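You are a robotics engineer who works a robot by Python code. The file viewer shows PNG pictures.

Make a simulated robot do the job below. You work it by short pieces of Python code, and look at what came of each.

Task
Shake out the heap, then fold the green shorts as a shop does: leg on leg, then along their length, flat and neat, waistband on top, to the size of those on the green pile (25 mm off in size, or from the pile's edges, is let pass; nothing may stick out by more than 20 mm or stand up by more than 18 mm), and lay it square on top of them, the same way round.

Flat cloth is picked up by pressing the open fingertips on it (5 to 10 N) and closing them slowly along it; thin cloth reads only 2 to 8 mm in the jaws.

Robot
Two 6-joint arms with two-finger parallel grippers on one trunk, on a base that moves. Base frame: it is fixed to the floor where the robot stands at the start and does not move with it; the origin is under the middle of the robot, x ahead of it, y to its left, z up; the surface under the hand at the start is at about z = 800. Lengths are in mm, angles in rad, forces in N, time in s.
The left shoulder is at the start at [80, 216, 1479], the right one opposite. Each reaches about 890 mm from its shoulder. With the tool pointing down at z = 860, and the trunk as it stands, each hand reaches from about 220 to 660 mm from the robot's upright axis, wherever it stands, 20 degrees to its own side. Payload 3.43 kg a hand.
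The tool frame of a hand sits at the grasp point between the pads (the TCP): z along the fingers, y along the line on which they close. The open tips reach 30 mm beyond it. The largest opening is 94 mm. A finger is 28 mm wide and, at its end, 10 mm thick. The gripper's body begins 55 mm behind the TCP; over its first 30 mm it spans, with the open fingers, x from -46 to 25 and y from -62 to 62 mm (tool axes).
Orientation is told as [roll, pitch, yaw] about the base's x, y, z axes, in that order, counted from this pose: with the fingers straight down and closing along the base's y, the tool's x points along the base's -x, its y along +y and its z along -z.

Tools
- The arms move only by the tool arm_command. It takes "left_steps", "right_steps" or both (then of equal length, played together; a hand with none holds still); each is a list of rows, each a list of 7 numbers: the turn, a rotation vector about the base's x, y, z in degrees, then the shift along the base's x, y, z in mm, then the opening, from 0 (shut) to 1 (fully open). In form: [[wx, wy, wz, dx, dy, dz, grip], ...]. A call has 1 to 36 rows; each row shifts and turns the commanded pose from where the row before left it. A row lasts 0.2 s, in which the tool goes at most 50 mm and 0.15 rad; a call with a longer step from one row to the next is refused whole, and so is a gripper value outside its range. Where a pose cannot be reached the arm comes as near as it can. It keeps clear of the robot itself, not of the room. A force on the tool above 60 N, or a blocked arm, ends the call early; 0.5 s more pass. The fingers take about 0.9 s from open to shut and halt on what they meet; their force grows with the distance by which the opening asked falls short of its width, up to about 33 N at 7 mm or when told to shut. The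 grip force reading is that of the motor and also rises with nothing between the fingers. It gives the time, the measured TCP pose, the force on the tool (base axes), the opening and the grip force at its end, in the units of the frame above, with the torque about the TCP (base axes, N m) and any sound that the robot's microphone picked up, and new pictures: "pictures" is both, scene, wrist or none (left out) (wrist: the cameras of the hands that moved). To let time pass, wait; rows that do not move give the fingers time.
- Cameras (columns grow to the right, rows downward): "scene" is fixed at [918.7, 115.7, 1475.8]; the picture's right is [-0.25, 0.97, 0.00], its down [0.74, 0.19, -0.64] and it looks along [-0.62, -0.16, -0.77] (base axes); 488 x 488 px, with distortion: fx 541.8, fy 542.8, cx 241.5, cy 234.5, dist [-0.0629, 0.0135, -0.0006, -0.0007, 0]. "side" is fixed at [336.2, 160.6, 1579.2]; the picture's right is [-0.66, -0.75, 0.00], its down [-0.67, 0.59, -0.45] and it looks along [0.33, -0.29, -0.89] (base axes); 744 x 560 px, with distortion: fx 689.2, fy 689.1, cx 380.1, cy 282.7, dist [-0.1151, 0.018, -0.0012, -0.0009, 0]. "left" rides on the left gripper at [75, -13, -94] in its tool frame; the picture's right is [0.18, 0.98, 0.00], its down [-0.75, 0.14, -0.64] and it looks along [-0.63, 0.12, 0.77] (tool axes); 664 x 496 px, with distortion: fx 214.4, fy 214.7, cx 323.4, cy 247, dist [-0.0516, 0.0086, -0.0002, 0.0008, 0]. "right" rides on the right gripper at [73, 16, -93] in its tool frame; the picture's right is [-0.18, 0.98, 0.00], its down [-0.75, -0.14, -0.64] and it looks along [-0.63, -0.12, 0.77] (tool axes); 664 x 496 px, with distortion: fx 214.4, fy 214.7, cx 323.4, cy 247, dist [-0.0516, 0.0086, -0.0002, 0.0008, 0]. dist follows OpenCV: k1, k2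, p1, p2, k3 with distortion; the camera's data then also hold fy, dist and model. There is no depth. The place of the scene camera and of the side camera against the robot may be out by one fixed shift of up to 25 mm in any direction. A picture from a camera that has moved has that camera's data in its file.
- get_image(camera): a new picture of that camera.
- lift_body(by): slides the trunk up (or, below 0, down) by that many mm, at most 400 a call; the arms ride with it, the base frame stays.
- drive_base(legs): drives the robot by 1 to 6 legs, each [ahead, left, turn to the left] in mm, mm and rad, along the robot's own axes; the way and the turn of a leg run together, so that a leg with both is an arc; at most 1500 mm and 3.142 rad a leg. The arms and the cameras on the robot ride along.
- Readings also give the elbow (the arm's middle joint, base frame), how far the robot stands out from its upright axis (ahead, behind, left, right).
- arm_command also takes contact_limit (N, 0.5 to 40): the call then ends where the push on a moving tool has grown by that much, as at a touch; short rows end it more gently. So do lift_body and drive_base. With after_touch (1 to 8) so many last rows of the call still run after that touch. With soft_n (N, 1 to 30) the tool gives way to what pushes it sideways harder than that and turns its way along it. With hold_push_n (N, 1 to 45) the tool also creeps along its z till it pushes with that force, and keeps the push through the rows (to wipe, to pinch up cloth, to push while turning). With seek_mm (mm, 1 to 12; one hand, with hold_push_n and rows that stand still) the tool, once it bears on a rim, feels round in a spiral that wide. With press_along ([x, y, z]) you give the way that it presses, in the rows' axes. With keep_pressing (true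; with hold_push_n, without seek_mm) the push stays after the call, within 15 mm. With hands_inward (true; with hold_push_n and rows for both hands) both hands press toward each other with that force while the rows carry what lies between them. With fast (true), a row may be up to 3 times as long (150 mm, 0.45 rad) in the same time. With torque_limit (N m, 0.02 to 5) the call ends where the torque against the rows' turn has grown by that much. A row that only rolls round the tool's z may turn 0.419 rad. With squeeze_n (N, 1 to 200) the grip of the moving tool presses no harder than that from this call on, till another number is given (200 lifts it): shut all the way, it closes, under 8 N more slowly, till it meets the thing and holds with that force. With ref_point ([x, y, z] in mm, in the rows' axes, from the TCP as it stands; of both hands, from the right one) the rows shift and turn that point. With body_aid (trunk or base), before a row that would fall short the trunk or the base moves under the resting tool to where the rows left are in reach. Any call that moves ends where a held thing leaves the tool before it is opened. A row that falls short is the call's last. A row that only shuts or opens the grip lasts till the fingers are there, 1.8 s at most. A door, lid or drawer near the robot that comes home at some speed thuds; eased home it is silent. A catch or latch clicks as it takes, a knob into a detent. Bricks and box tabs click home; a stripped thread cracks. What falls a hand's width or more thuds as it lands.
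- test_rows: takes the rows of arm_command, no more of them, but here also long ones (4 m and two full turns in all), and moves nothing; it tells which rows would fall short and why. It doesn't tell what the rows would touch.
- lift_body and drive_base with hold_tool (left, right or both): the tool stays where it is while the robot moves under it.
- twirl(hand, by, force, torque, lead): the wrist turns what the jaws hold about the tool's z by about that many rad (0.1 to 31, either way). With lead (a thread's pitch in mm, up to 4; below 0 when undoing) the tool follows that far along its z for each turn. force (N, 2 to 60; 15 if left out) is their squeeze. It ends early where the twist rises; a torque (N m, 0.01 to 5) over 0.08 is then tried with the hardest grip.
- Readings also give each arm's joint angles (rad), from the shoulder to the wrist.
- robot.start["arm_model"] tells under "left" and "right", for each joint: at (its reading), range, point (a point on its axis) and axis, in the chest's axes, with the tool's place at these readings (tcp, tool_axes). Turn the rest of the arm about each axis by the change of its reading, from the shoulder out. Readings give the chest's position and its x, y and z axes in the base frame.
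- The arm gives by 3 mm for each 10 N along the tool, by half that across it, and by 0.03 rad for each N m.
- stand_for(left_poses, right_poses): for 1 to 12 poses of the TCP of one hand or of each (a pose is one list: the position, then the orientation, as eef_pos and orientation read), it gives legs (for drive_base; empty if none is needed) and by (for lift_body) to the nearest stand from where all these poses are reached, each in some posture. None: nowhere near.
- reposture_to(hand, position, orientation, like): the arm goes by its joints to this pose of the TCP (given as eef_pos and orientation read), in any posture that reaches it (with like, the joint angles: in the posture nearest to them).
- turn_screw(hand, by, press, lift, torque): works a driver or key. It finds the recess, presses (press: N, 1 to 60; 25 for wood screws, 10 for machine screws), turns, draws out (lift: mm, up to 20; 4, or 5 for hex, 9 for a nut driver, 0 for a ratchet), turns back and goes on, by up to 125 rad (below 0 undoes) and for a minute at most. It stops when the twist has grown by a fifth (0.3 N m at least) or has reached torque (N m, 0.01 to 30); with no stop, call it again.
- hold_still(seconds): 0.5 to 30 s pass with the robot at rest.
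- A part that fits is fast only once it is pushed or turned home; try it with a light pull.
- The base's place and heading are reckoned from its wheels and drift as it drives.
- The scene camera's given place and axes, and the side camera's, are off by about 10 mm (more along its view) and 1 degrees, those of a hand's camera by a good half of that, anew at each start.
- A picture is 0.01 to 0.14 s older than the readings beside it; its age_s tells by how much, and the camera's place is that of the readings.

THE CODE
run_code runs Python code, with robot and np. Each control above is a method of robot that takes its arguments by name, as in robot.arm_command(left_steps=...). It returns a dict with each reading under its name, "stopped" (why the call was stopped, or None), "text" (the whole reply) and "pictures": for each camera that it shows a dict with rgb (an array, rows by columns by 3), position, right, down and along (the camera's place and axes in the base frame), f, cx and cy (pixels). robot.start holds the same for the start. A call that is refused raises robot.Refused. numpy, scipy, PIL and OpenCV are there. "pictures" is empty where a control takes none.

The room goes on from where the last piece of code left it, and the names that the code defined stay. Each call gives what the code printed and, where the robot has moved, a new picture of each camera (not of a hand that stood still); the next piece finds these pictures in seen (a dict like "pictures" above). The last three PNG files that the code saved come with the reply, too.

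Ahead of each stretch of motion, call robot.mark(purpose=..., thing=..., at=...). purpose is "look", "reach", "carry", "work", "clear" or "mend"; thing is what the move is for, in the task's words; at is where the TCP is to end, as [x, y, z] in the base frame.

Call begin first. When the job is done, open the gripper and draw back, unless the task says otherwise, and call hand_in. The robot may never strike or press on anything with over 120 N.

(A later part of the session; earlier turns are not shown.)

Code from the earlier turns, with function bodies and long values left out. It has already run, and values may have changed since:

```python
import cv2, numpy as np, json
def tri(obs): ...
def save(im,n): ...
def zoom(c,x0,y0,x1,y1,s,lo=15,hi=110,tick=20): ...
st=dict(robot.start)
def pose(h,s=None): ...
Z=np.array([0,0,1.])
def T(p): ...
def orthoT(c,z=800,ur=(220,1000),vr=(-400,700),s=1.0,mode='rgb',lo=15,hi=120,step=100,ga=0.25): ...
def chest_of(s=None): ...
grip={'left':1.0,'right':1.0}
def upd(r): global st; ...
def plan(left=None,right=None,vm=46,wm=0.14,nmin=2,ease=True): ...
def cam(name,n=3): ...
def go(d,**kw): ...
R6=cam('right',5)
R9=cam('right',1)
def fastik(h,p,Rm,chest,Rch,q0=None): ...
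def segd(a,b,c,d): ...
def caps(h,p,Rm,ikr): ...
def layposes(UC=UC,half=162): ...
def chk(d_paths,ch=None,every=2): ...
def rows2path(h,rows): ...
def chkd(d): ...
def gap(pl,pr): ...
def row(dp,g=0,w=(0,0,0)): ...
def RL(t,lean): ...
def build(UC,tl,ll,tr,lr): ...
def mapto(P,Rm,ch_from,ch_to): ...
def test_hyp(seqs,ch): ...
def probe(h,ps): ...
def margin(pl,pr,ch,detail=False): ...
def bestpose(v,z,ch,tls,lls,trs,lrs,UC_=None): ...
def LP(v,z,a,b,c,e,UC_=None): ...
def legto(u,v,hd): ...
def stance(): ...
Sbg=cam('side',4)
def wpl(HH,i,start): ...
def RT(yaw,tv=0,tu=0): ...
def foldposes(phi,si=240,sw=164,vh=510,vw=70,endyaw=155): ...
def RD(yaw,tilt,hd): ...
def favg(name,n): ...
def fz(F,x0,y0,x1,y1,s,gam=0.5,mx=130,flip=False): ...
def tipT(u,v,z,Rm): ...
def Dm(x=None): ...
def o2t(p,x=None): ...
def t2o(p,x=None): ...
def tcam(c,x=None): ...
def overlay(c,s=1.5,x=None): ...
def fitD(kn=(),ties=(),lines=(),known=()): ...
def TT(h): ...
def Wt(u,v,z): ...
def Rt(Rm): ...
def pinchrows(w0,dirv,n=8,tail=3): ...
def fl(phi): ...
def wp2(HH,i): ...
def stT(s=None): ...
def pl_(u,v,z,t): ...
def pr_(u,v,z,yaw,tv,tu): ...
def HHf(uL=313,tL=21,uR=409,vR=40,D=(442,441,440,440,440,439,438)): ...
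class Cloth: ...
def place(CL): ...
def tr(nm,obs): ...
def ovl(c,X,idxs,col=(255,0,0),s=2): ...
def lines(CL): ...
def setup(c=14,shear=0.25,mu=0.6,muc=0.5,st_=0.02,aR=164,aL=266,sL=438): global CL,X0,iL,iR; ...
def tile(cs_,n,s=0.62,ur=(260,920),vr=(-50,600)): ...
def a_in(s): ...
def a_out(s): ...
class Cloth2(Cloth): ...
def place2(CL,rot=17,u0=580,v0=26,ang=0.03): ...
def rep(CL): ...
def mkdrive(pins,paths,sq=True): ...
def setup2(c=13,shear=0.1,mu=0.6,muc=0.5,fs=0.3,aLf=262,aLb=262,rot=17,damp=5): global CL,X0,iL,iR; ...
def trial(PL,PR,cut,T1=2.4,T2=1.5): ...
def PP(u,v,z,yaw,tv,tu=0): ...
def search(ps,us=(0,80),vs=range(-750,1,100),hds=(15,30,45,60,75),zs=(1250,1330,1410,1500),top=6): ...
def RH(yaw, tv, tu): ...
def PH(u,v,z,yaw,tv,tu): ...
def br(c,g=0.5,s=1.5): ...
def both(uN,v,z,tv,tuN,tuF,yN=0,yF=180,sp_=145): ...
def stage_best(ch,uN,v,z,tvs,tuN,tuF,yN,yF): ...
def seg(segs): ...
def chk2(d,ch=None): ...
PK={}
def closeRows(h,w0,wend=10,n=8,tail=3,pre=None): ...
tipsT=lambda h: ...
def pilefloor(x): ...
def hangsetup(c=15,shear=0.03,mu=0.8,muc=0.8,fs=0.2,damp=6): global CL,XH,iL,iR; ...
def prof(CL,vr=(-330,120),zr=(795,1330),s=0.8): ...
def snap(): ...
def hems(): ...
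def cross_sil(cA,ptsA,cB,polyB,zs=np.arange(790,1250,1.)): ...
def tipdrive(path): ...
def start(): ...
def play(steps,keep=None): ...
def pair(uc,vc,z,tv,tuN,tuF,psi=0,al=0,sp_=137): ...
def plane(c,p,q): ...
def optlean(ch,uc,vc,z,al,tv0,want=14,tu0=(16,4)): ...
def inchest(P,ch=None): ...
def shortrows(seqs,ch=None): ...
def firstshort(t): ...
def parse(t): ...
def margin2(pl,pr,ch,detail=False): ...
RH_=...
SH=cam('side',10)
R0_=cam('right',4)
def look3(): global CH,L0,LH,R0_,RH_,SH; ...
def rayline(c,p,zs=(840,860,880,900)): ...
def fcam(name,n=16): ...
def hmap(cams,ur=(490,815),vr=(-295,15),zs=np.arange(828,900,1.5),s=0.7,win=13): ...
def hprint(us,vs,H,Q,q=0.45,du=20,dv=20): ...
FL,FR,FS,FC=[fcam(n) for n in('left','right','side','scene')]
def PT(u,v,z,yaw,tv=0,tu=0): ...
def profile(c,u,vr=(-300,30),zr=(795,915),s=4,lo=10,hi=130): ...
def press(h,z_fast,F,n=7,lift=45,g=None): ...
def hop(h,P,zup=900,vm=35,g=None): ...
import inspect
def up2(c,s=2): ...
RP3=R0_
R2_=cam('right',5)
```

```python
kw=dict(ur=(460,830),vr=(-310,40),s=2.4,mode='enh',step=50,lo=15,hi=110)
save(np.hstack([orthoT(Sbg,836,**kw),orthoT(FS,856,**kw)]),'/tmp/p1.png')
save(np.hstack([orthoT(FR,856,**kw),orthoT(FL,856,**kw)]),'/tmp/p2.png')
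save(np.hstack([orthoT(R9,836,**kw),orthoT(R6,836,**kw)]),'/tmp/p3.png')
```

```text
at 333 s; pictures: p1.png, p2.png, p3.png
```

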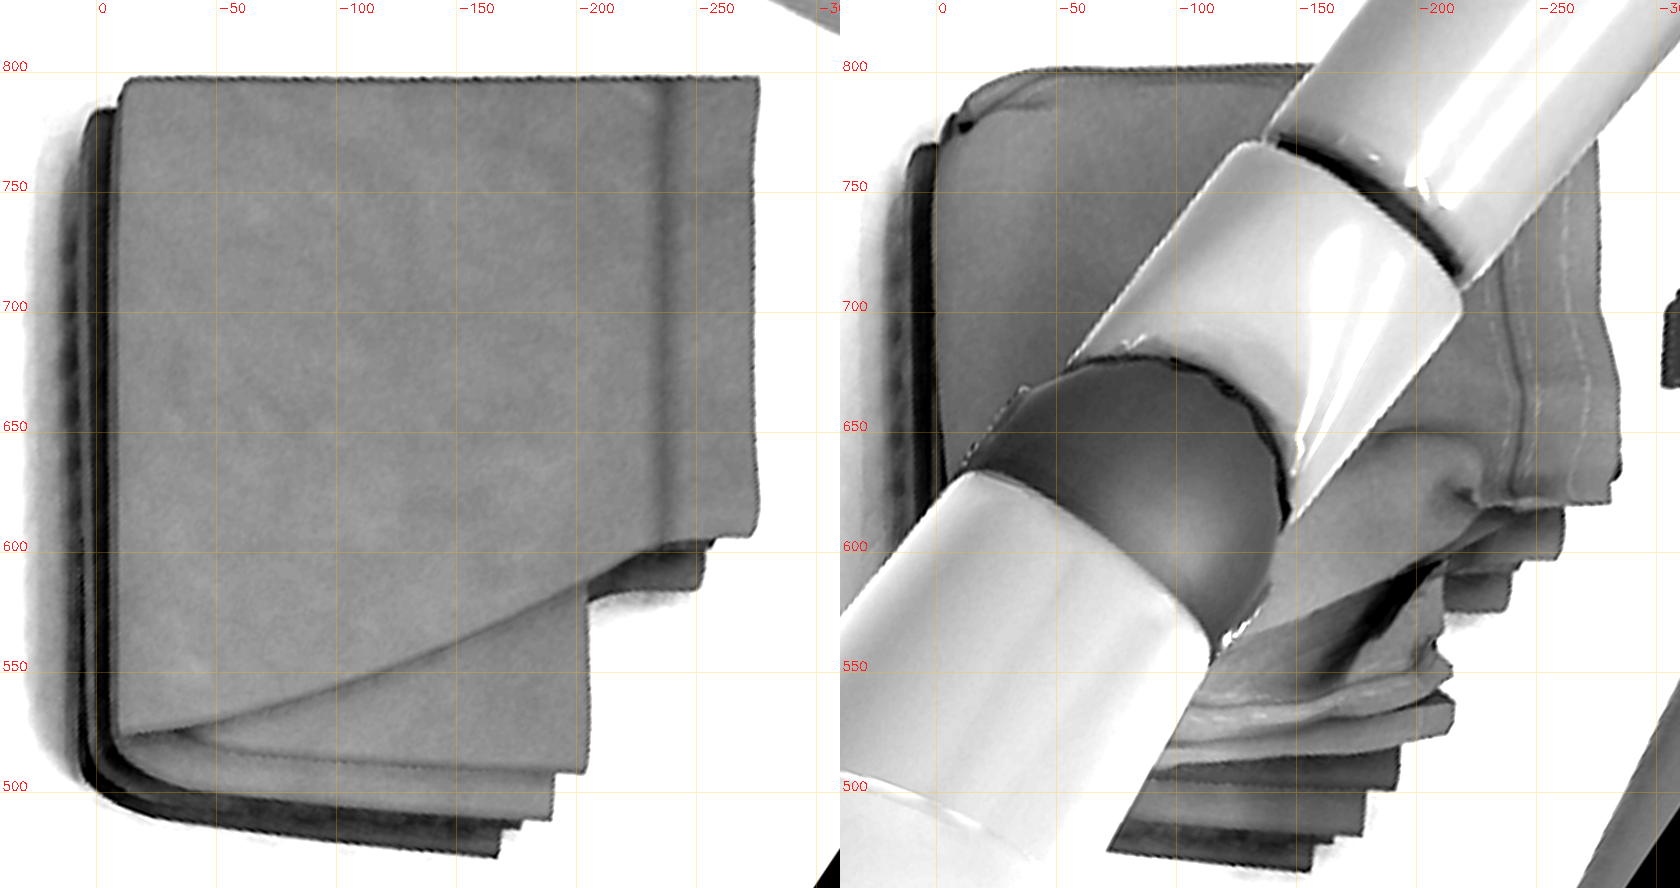

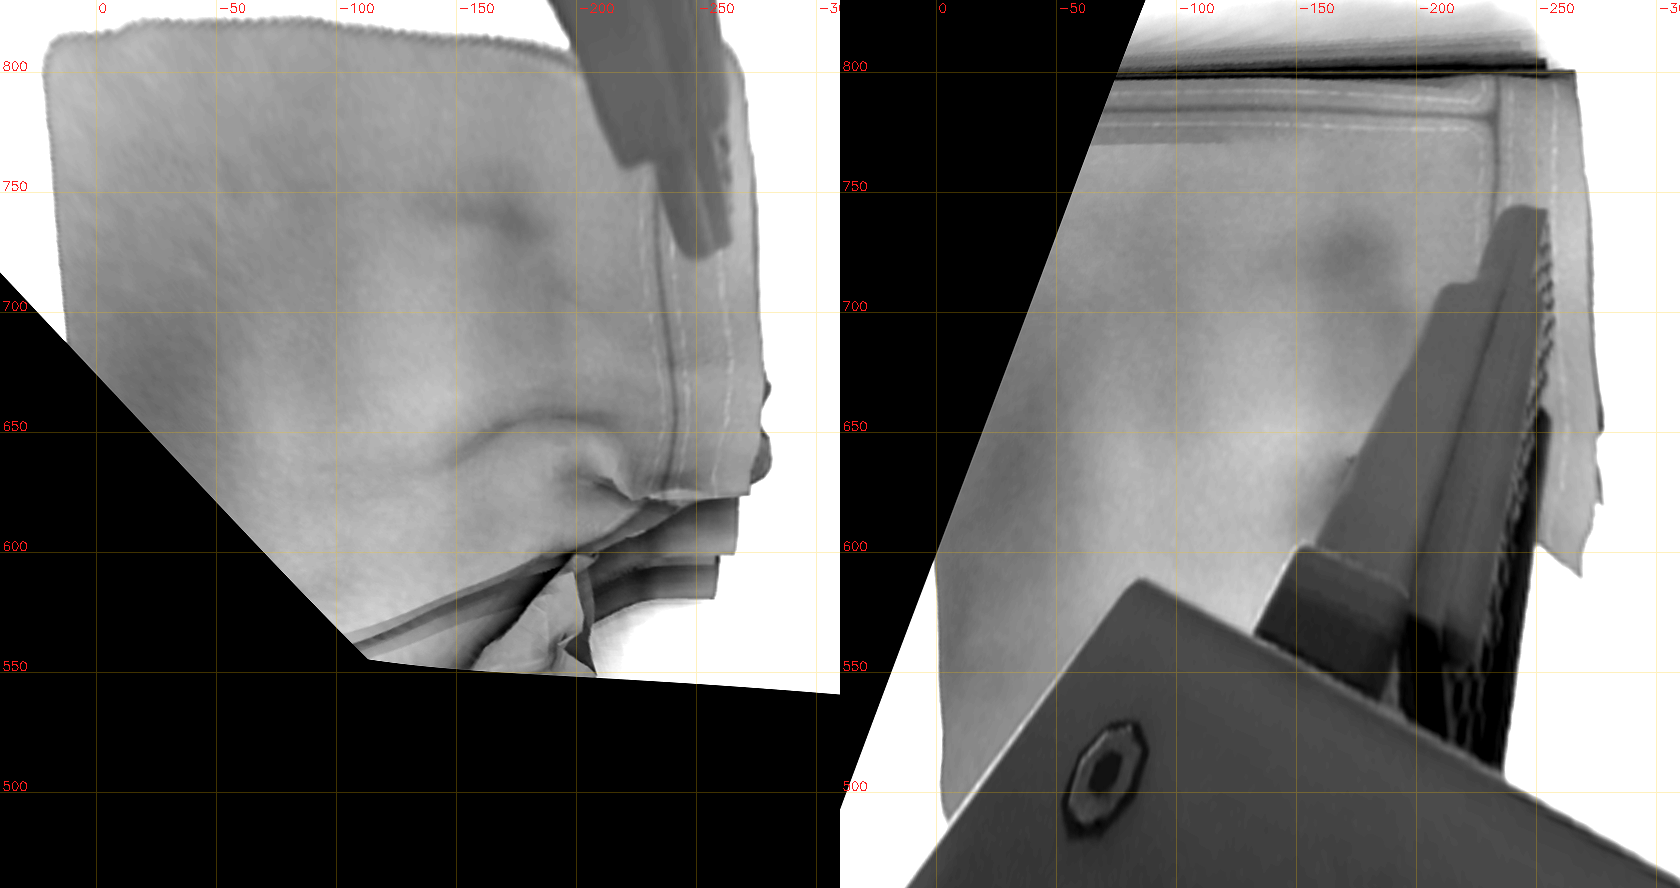

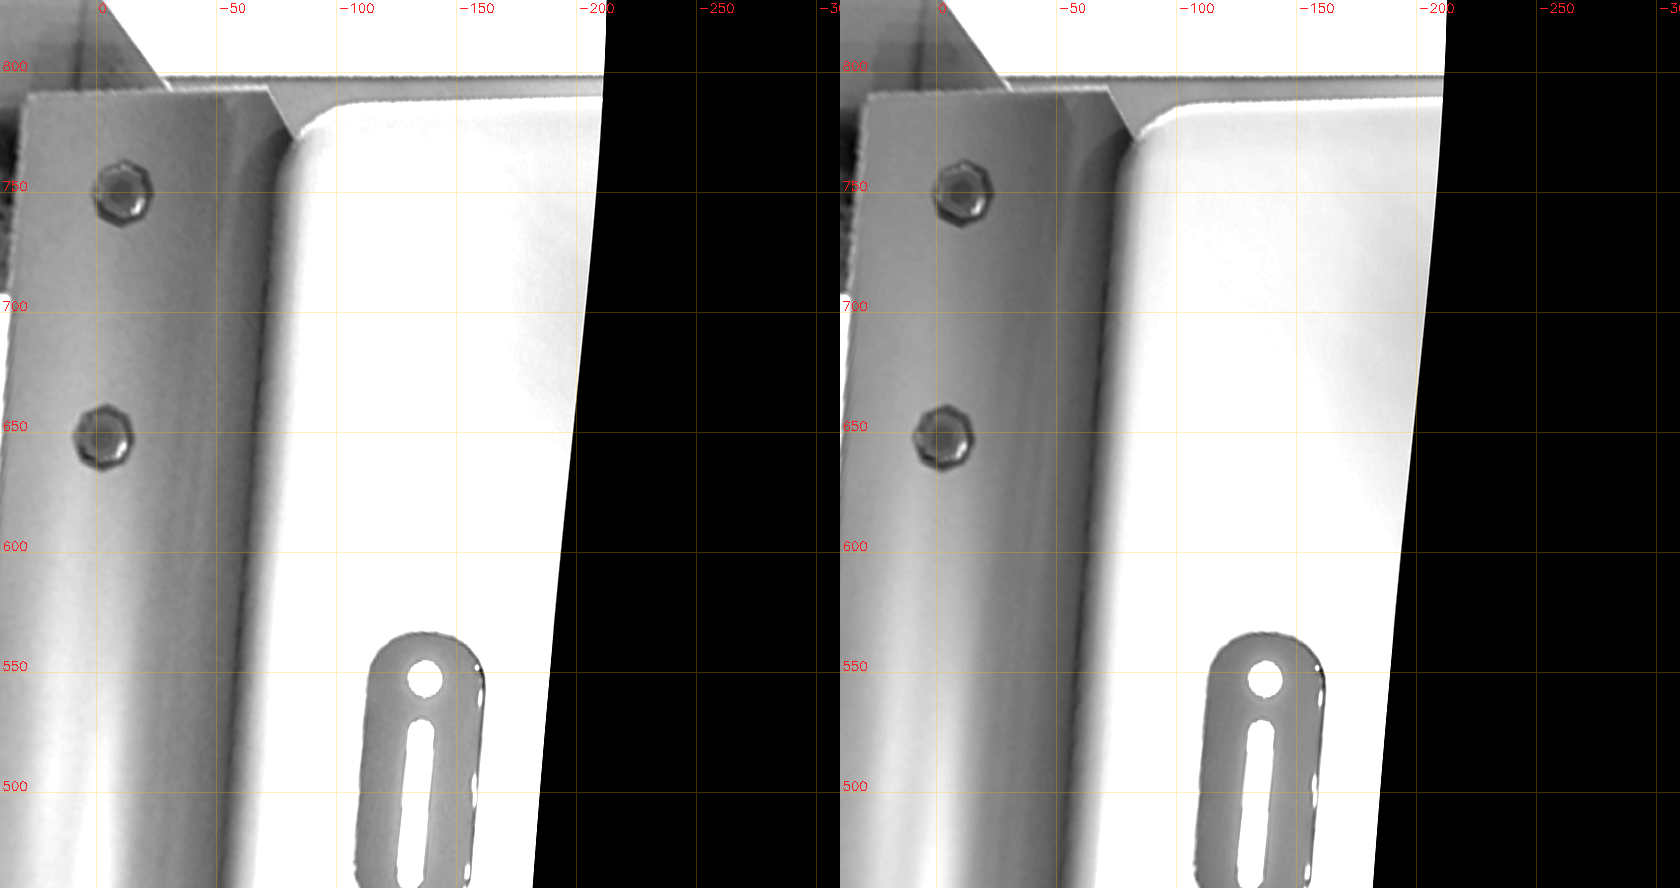

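```python
pl=pose('left')
for a in [(8,0,8),(8,0,15),(8,-15,10),(8,15,10),(30,15,10),(30,-15,10),(60,0,10),(90,0,10),(90,15,10),(90,-15,10)]:
    print(a,[margin2(pl,PT(u,-190,z,*a),chest_of(),True) for u,z in((560,890),(560,848),(538,848))])
print(st['left_force'],st['right_force'])
```

```text
(8, 0, 8) [(14, {'arms': 14}), (20, {'arms': 20}), (25, {'arms': 25})]
(8, 0, 15) [(20, {'arms': 20}), (22, {'arms': 22}), (30, {'leftj5': 57, 'rightcol0': 54, 'arms': 30})]
(8, -15, 10) [(-11, {'arms': -11}), (-12, {'arms': -12}), (-1, {'arms': -1})]
(8, 15, 10) [(40, {'leftj5': 57, 'arms': 40}), (44, {'leftj5': 57, 'arms': 44}), (51, {'leftj5': 57, 'rightcol0': 80, 'arms': 51})]
(30, 15, 10) [(49, {'leftj5': 57, 'arms': 49}), (53, {'leftj5': 57, 'arms': 53}), (57, {'leftj5': 57, 'rightcol0': 80, 'arms': 60})]
(30, -15, 10) [(-11, {'arms': -11}), (-12, {'arms': -12}), (-1, {'arms': -1})]
(60, 0, 10) [(30, {'leftj5': 57, 'arms': 30}), (31, {'leftj5': 57, 'arms': 31}), (40, {'leftj5': 57, 'rightcol0': 63, 'arms': 40})]
(90, 0, 10) [(30, {'leftj5': 57, 'arms': 30}), (31, {'leftj5': 57, 'arms': 31}), (40, {'leftj5': 57, 'rightcol0': 63, 'arms': 40})]
(90, 15, 10) [(57, {'leftj5': 57, 'arms': 60}), (57, {'leftj5': 57, 'arms': 61}), (57, {'leftj5': 57, 'rightcol0': 80, 'arms': 69})]
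(90, -15, 10) [(-11, {'arms': -11}), (-12, {'arms': -12}), (-1, {'arms': -1})]
[-1.0, 1.4, 18.6] [3.6, -1.3, 1.0]
at 333 s; pictures: none, as the robot has not moved
```

```python
Pq=PT(558,-188,892,20,15,8)
robot.mark(purpose='reach',thing='green shorts (hem corner, to smooth and square them on the pile)',at=[float(x) for x in Pq[0]])
Pm=PT(505,-182,902,14,8,28)
go(plan(right=[(0.5,Pm[0],Pm[1],0),(1,Pq[0],Pq[1],0)],vm=35))
look3()
RN0=RH_; SN0=SH
kw=dict(ur=(460,660),vr=(-310,40),s=3,mode='enh',step=50,lo=15,hi=120)
save(np.vstack([orthoT(RH_,852,**kw),orthoT(SH,852,**kw)]),'/tmp/p1.png')
save(up2(R0_),'/tmp/p2.png')
```

```text
7 rows: every row is in reach
left W [ 535.  -260.6  886.4] T [592.8 -52.6 886.4] o [ 0.    0.01 -1.91] F [0.3, 1.7, 16.8] w 35.3 gf 0.0 q [-0.15  0.28  0.    1.42 -0.01 -1.7  -1.03]
right W [ 464.  -365.7  921.3] T [ 563.9 -176.1  921.3] o [ 0.19 -0.22  0.  ] F [1.4, -0.2, -0.2] w 0.0 gf 25.9 q [-0.37  0.4   0.    1.32  0.26 -1.58 -0.36]
base [44.9, -17.1, -0.734] chest [43.0, -16.4, 1426.3] t 335.8
[586.  -72.2 856.4] [ 558.5 -187.6  892.6]
at 348 s; pictures: scene, right, side, p1.png, p2.png
```

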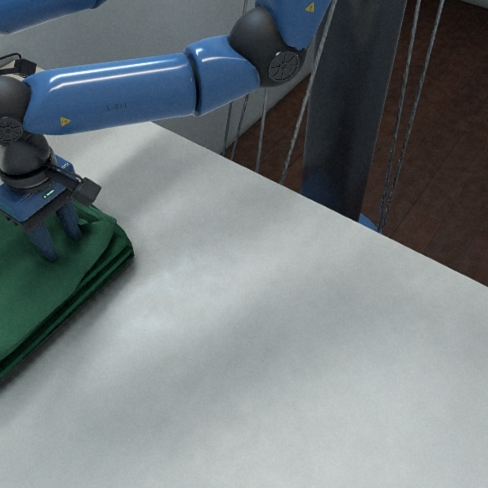

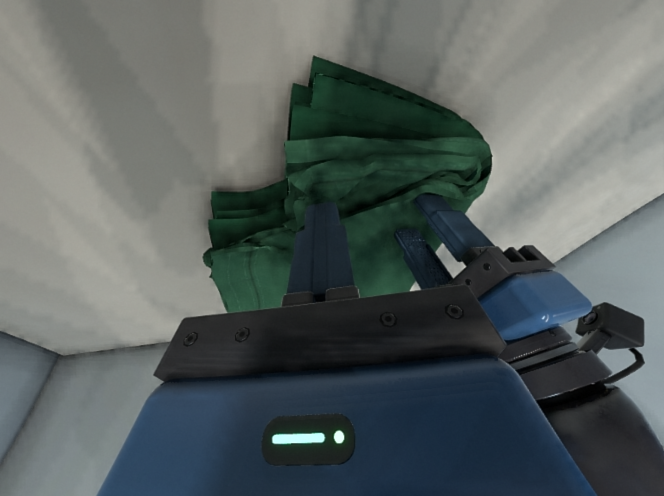

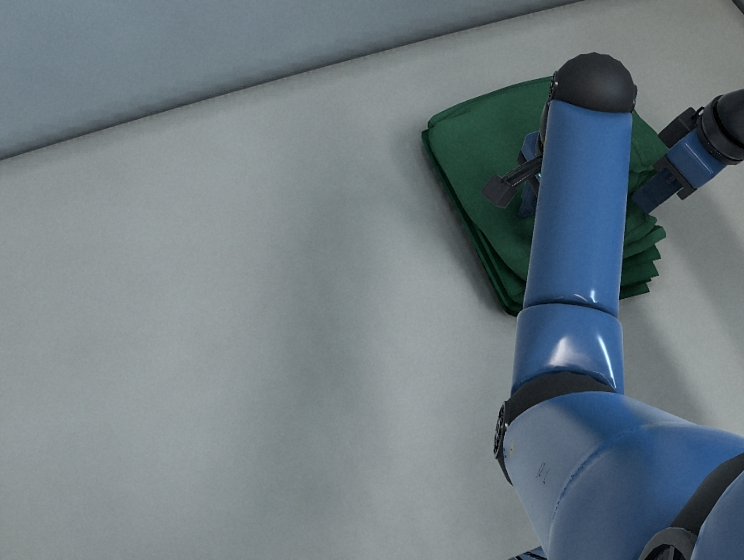

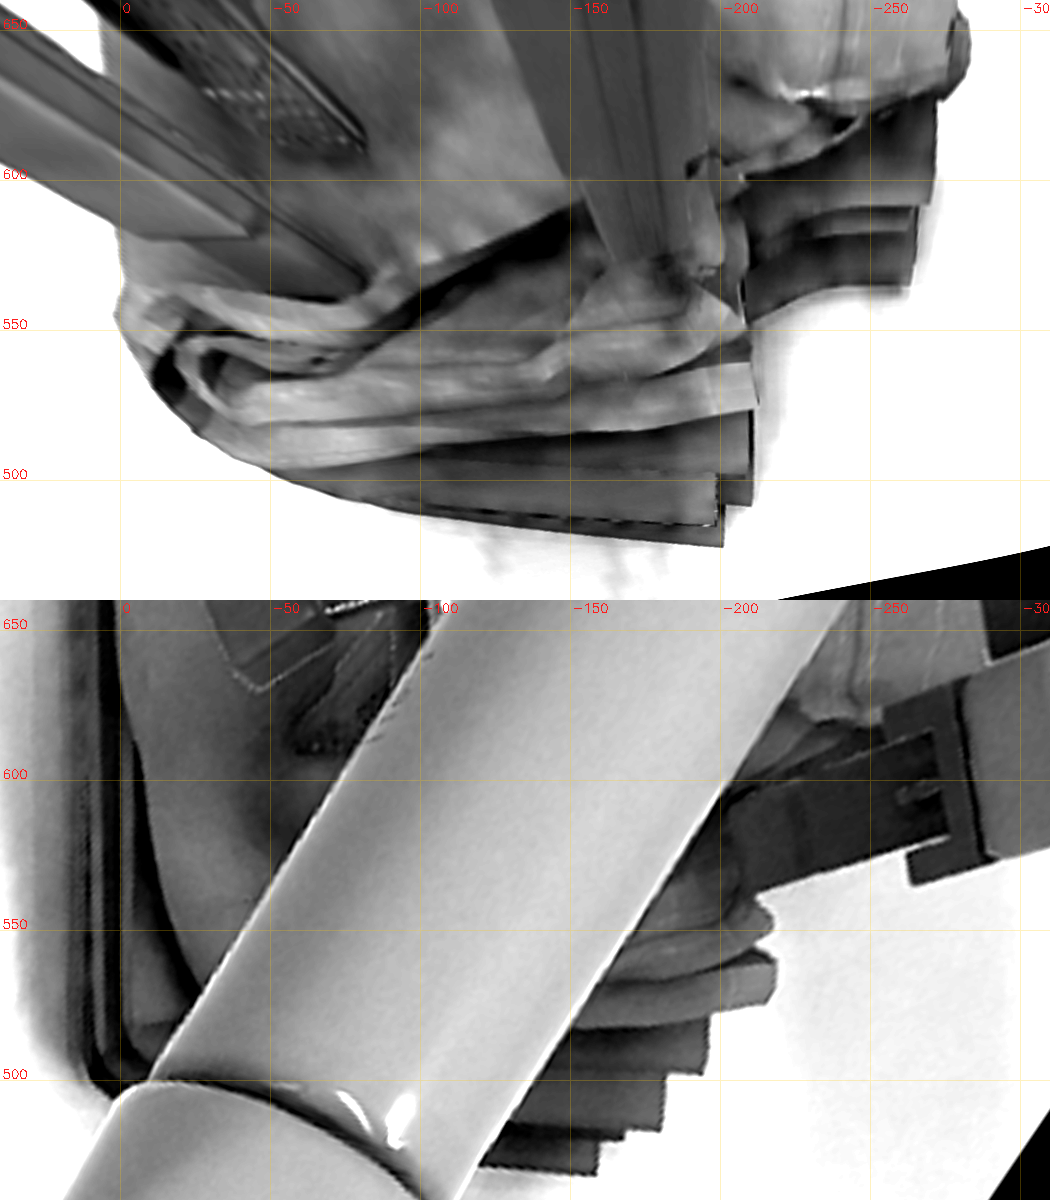

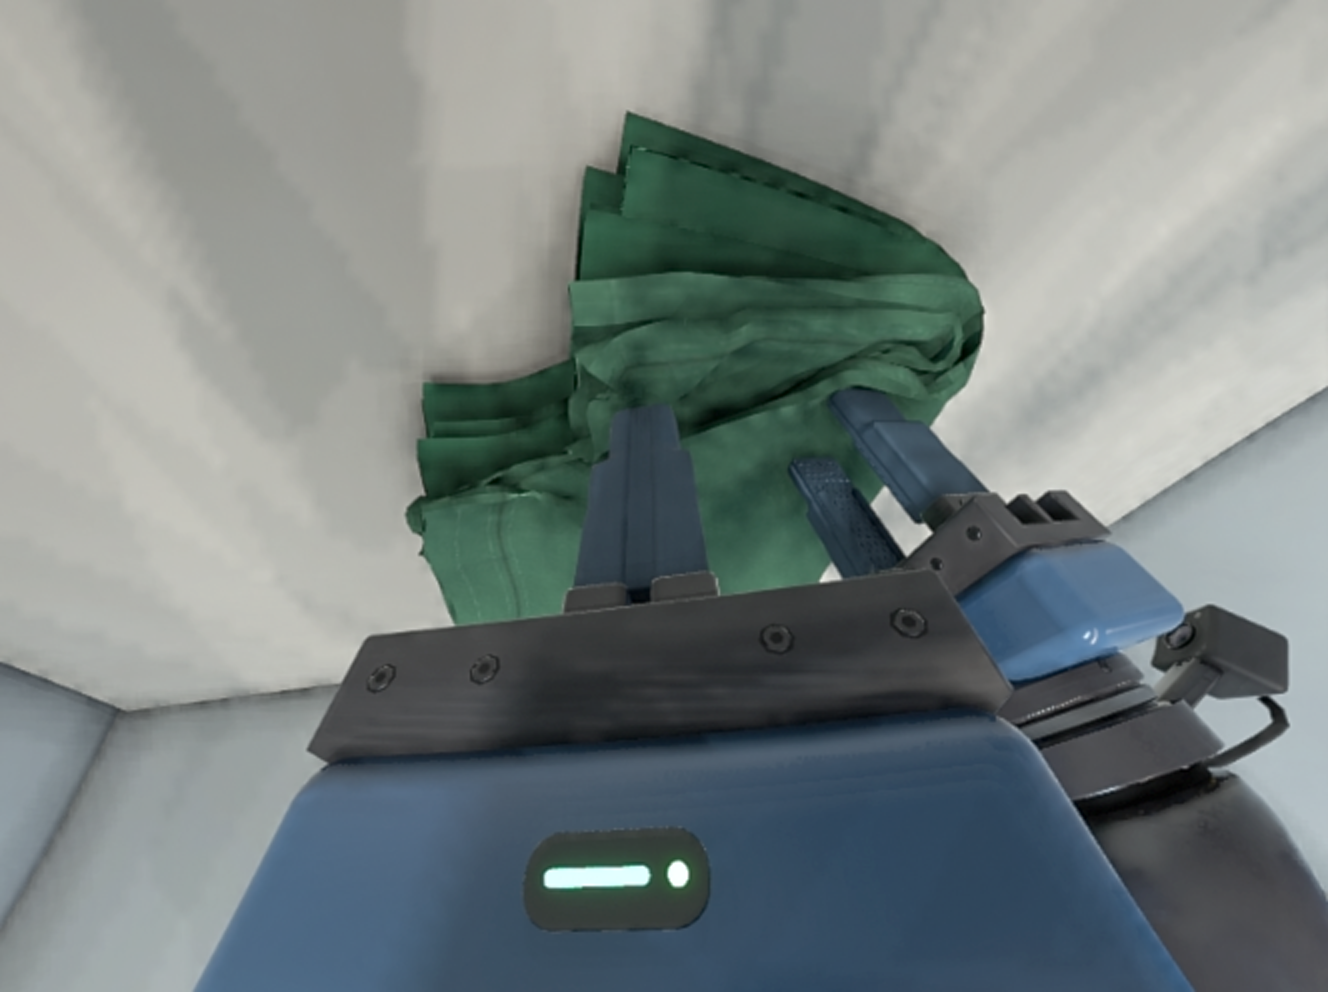

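```python
Pq=PT(558,-187,860,20,15,8)
robot.mark(purpose='work',thing='green shorts (smooth the hem and draw them square on the pile)',at=[float(x) for x in PT(546,-185,852,20,15,8)[0]])
go(plan(right=[(1,Pq[0],Pq[1],0)],vm=18))
gl=grip['left']
dU=Wt(500,-100,850)-Wt(501,-100,850)
n0=6
L=[row(0*Z,gl)]*n0+[row(dU*2,gl)]*6+[row(0*Z,gl)]
R_=[row(0*Z,0)]*n0+[row(dU*2,0)]*6+[row(0*Z,0)]
r=upd(robot.arm_command(left_steps=L,right_steps=R_,hold_push_n=6)); print(r['stopped'],st['left_force'],st['right_force'])
look3()
save(np.vstack([orthoT(RN0,852,**kw),orthoT(RH_,852,**kw)]),'/tmp/p1.png')
kw2=dict(ur=(460,830),vr=(-310,40),s=2.4,mode='enh',step=50,lo=15,hi=110)
save(np.hstack([orthoT(SN0,856,**kw2),orthoT(SH,856,**kw2)]),'/tmp/p2.png')
```

```text
2 rows: every row is in reach
left W [ 535.1 -260.7  886.4] T [592.9 -52.7 886.4] o [ 0.    0.01 -1.91] F [0.0, 0.8, 16.5] w 35.3 gf 0.0 q [-0.15  0.28  0.    1.42 -0.01 -1.7  -1.03]
right W [ 464.4 -365.8  888.4] T [ 564.3 -176.1  888.4] o [ 0.2  -0.22  0.01] F [1.7, -0.7, -1.5] w 0.0 gf 25.8 q [-0.37  0.4   0.    1.21  0.27 -1.48 -0.4 ]
base [44.9, -17.1, -0.734] chest [42.8, -16.4, 1426.3] t 351.2
None [4.2, -1.4, 5.0] [6.2, -2.0, 7.2]
[575.  -71.9 857.7] [ 552.1 -186.4  857.1]
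at 355 s; pictures: scene, right, left, side, p1.png, p2.png
```

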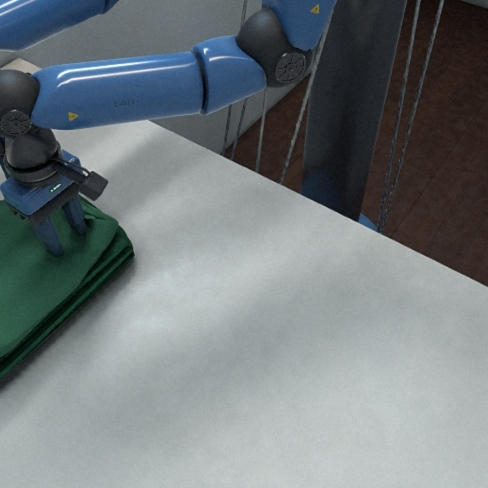

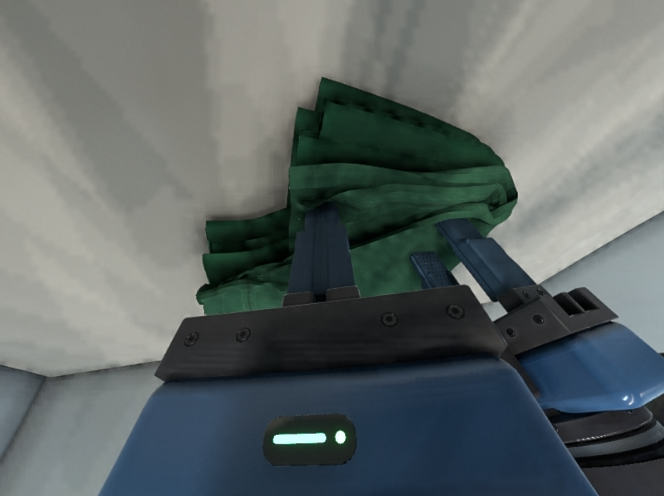

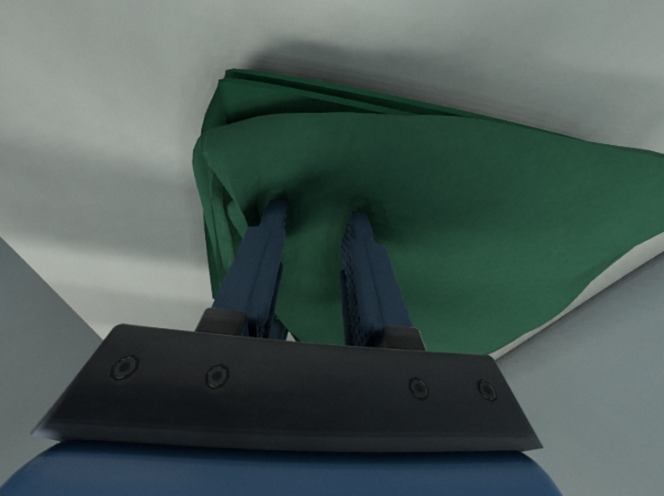

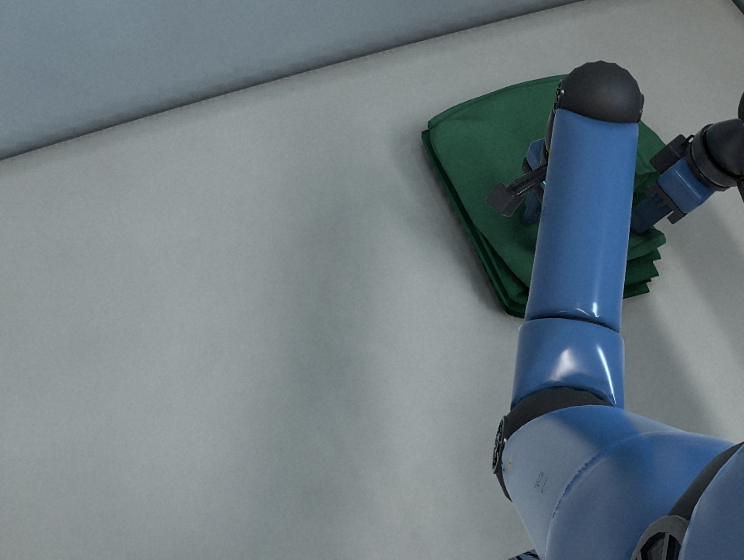

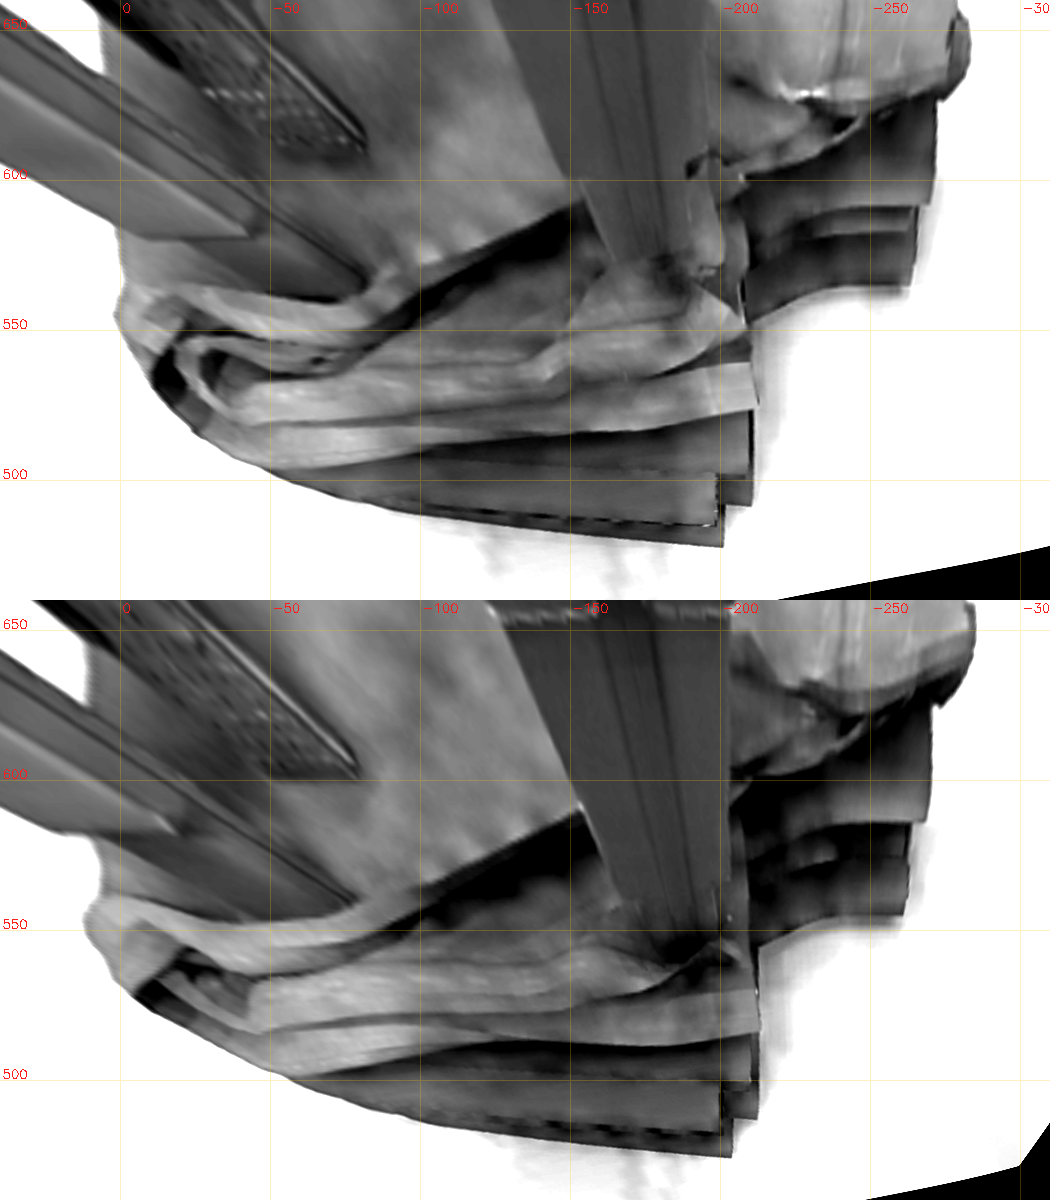

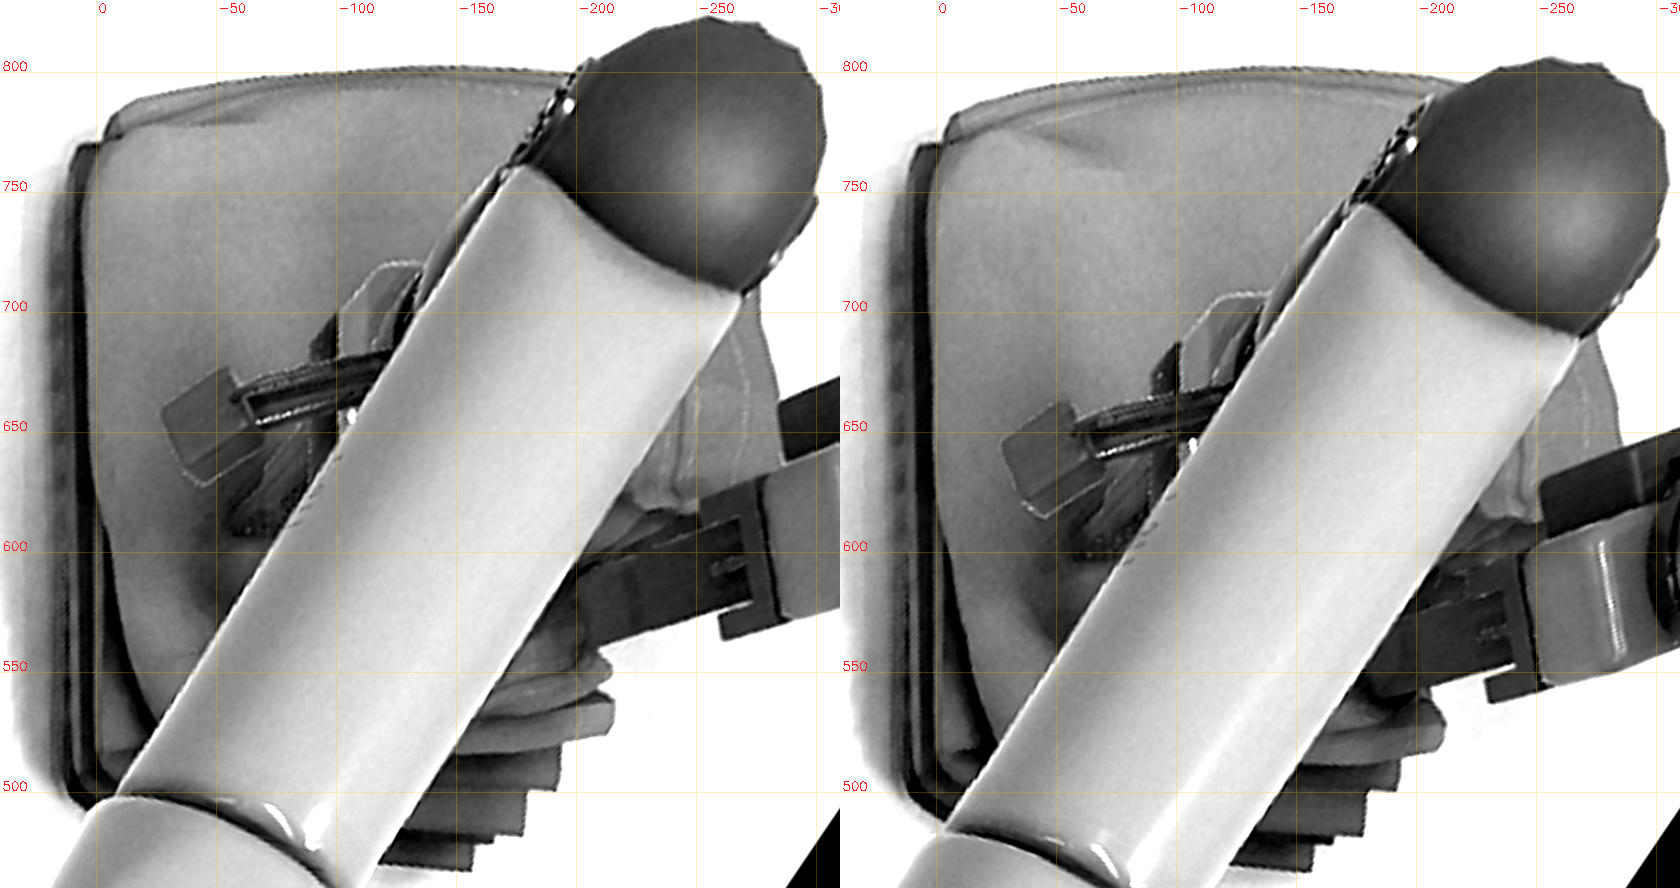

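```python
RN1=RH_; SN1=SH
dV=Wt(500,-99,850)-Wt(500,-100,850)
robot.mark(purpose='work',thing='green shorts (smooth the hem outward)',at=[float(x) for x in PT(538,-184,856,20,15,8)[0]])
R_=[row(dU*2+dV*0.3,0)]*7+[row(0*Z,0)]
r=upd(robot.arm_command(right_steps=R_,hold_push_n=5)); print(r['stopped'],st['left_force'],st['right_force'])
look3()
save(np.vstack([orthoT(RN1,852,**kw),orthoT(RH_,852,**kw)]),'/tmp/p1.png')
save(np.hstack([orthoT(SN1,856,**kw2),orthoT(SH,856,**kw2)]),'/tmp/p2.png')
```

```text
None [3.2, -0.4, 4.6] [6.8, -4.4, 8.0]
[574.6 -71.9 857.6] [ 538.6 -184.   856.9]
at 356 s; pictures: scene, right, side, p1.png, p2.png
```

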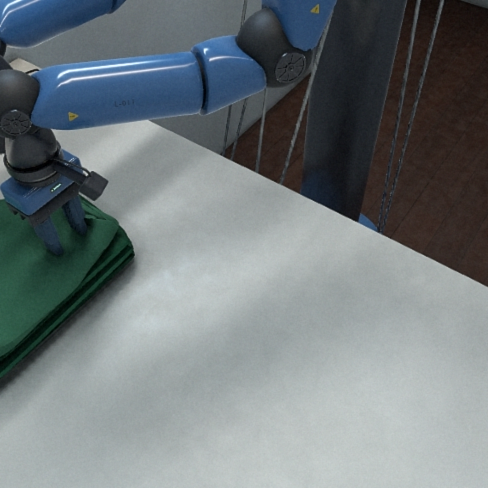

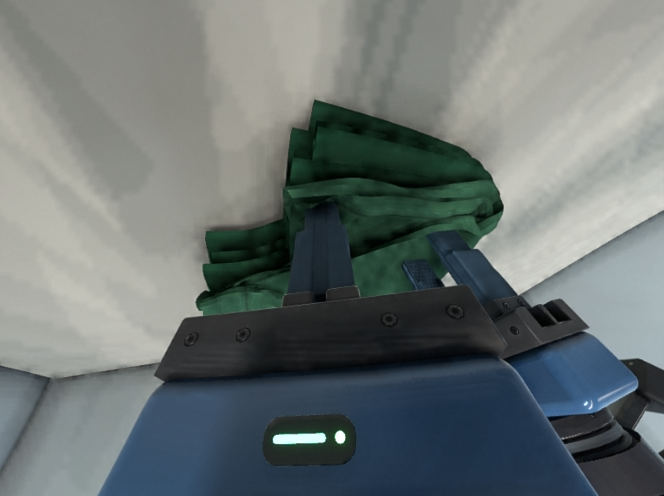

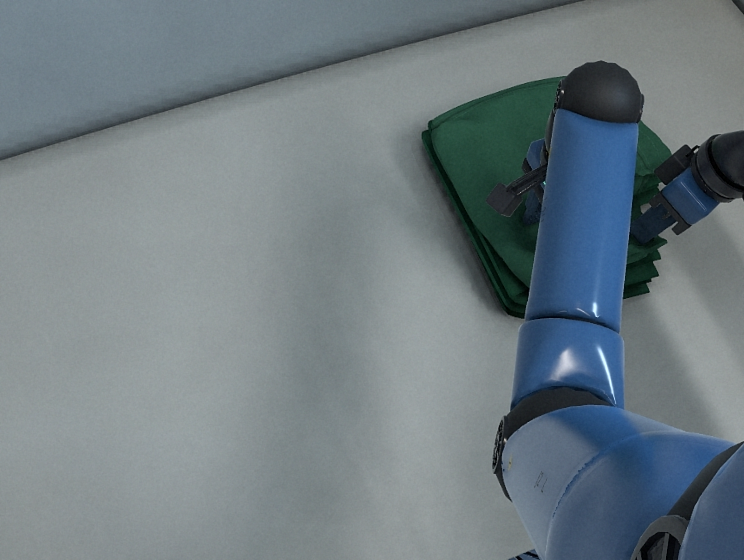

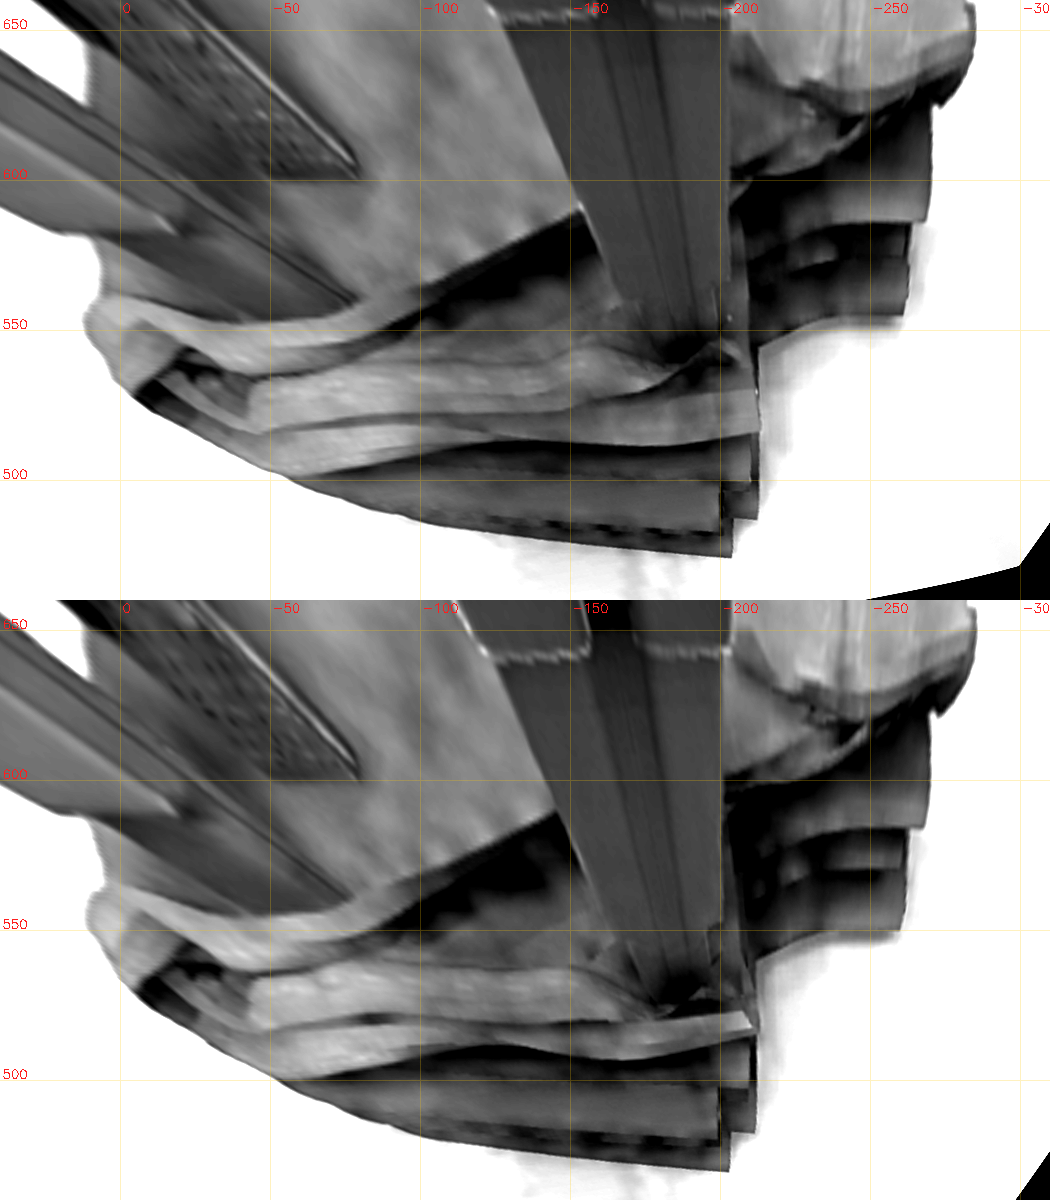

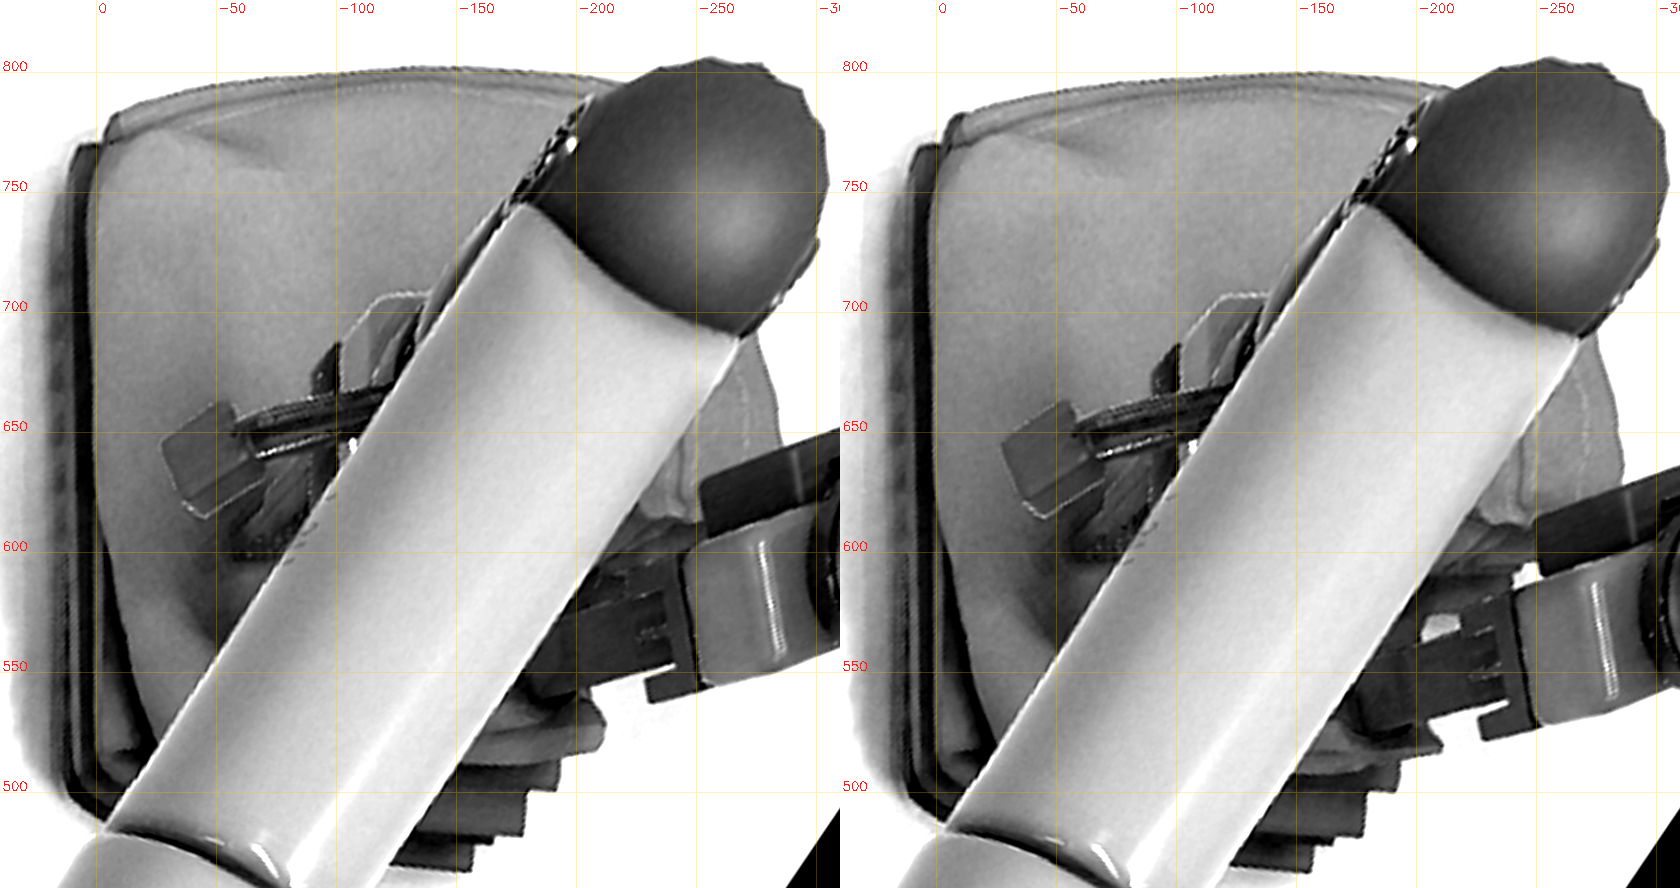

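```python
RN2=RH_; SN2=SH
pl=pose('left')
for a in [(20,15,8),(20,10,10),(20,8,15),(20,5,20)]:
    print(a,[margin2(pl,PT(u,v,z,*a),chest_of(),True) for u,v,z in((622,-205,900),(622,-205,852),(625,-255,852))])
Pq=PT(618,-207,902,20,10,10)
robot.mark(purpose='reach',thing='green shorts (kink below the waistband)',at=[float(x) for x in Pq[0]])
hop('right',Pq,zup=903,vm=30)
look3()
kw3=dict(ur=(470,700),vr=(-310,40),s=3,mode='enh',step=50,lo=15,hi=120)
save(orthoT(RH_,862,**kw3),'/tmp/p1.png')
save(up2(R0_),'/tmp/p2.png')
```

```text
(20, 15, 8) [(48, {'leftj5': 53, 'arms': 48}), (51, {'leftj5': 53, 'arms': 51}), (53, {'leftj5': 53})]
(20, 10, 10) [(39, {'leftj5': 53, 'arms': 39}), (42, {'leftj5': 53, 'arms': 42}), (53, {'leftj5': 53})]
(20, 8, 15) [(34, {'leftj5': 53, 'arms': 34}), (39, {'leftj5': 53, 'arms': 39}), (53, {'leftj5': 53})]
(20, 5, 20) [(28, {'leftj5': 53, 'arms': 28}), (35, {'leftj5': 53, 'arms': 35}), (53, {'leftj5': 53})]
6 rows: every row is in reach
left W [ 524.2 -256.6  887.6] T [581.2 -52.7 887.6] o [ 0.    0.01 -1.92] F [3.2, 0.3, 5.7] w 35.6 gf 0.0 q [-0.17  0.24  0.    1.47 -0.01 -1.72 -1.01]
right W [ 509.9 -399.6  926.9] T [ 618.9 -191.4  926.9] o [ 0.11 -0.21  0.01] F [3.6, -0.7, -1.5] w 0.0 gf 25.5 q [-0.37  0.56  0.    1.09  0.18 -1.49 -0.38]
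base [44.9, -17.1, -0.734] chest [44.6, -17.3, 1426.3] t 358.5
[574.5 -72.  857.6] [ 613.7 -206.5  897.8]
at 360 s; pictures: scene, right, side, p1.png, p2.png
```

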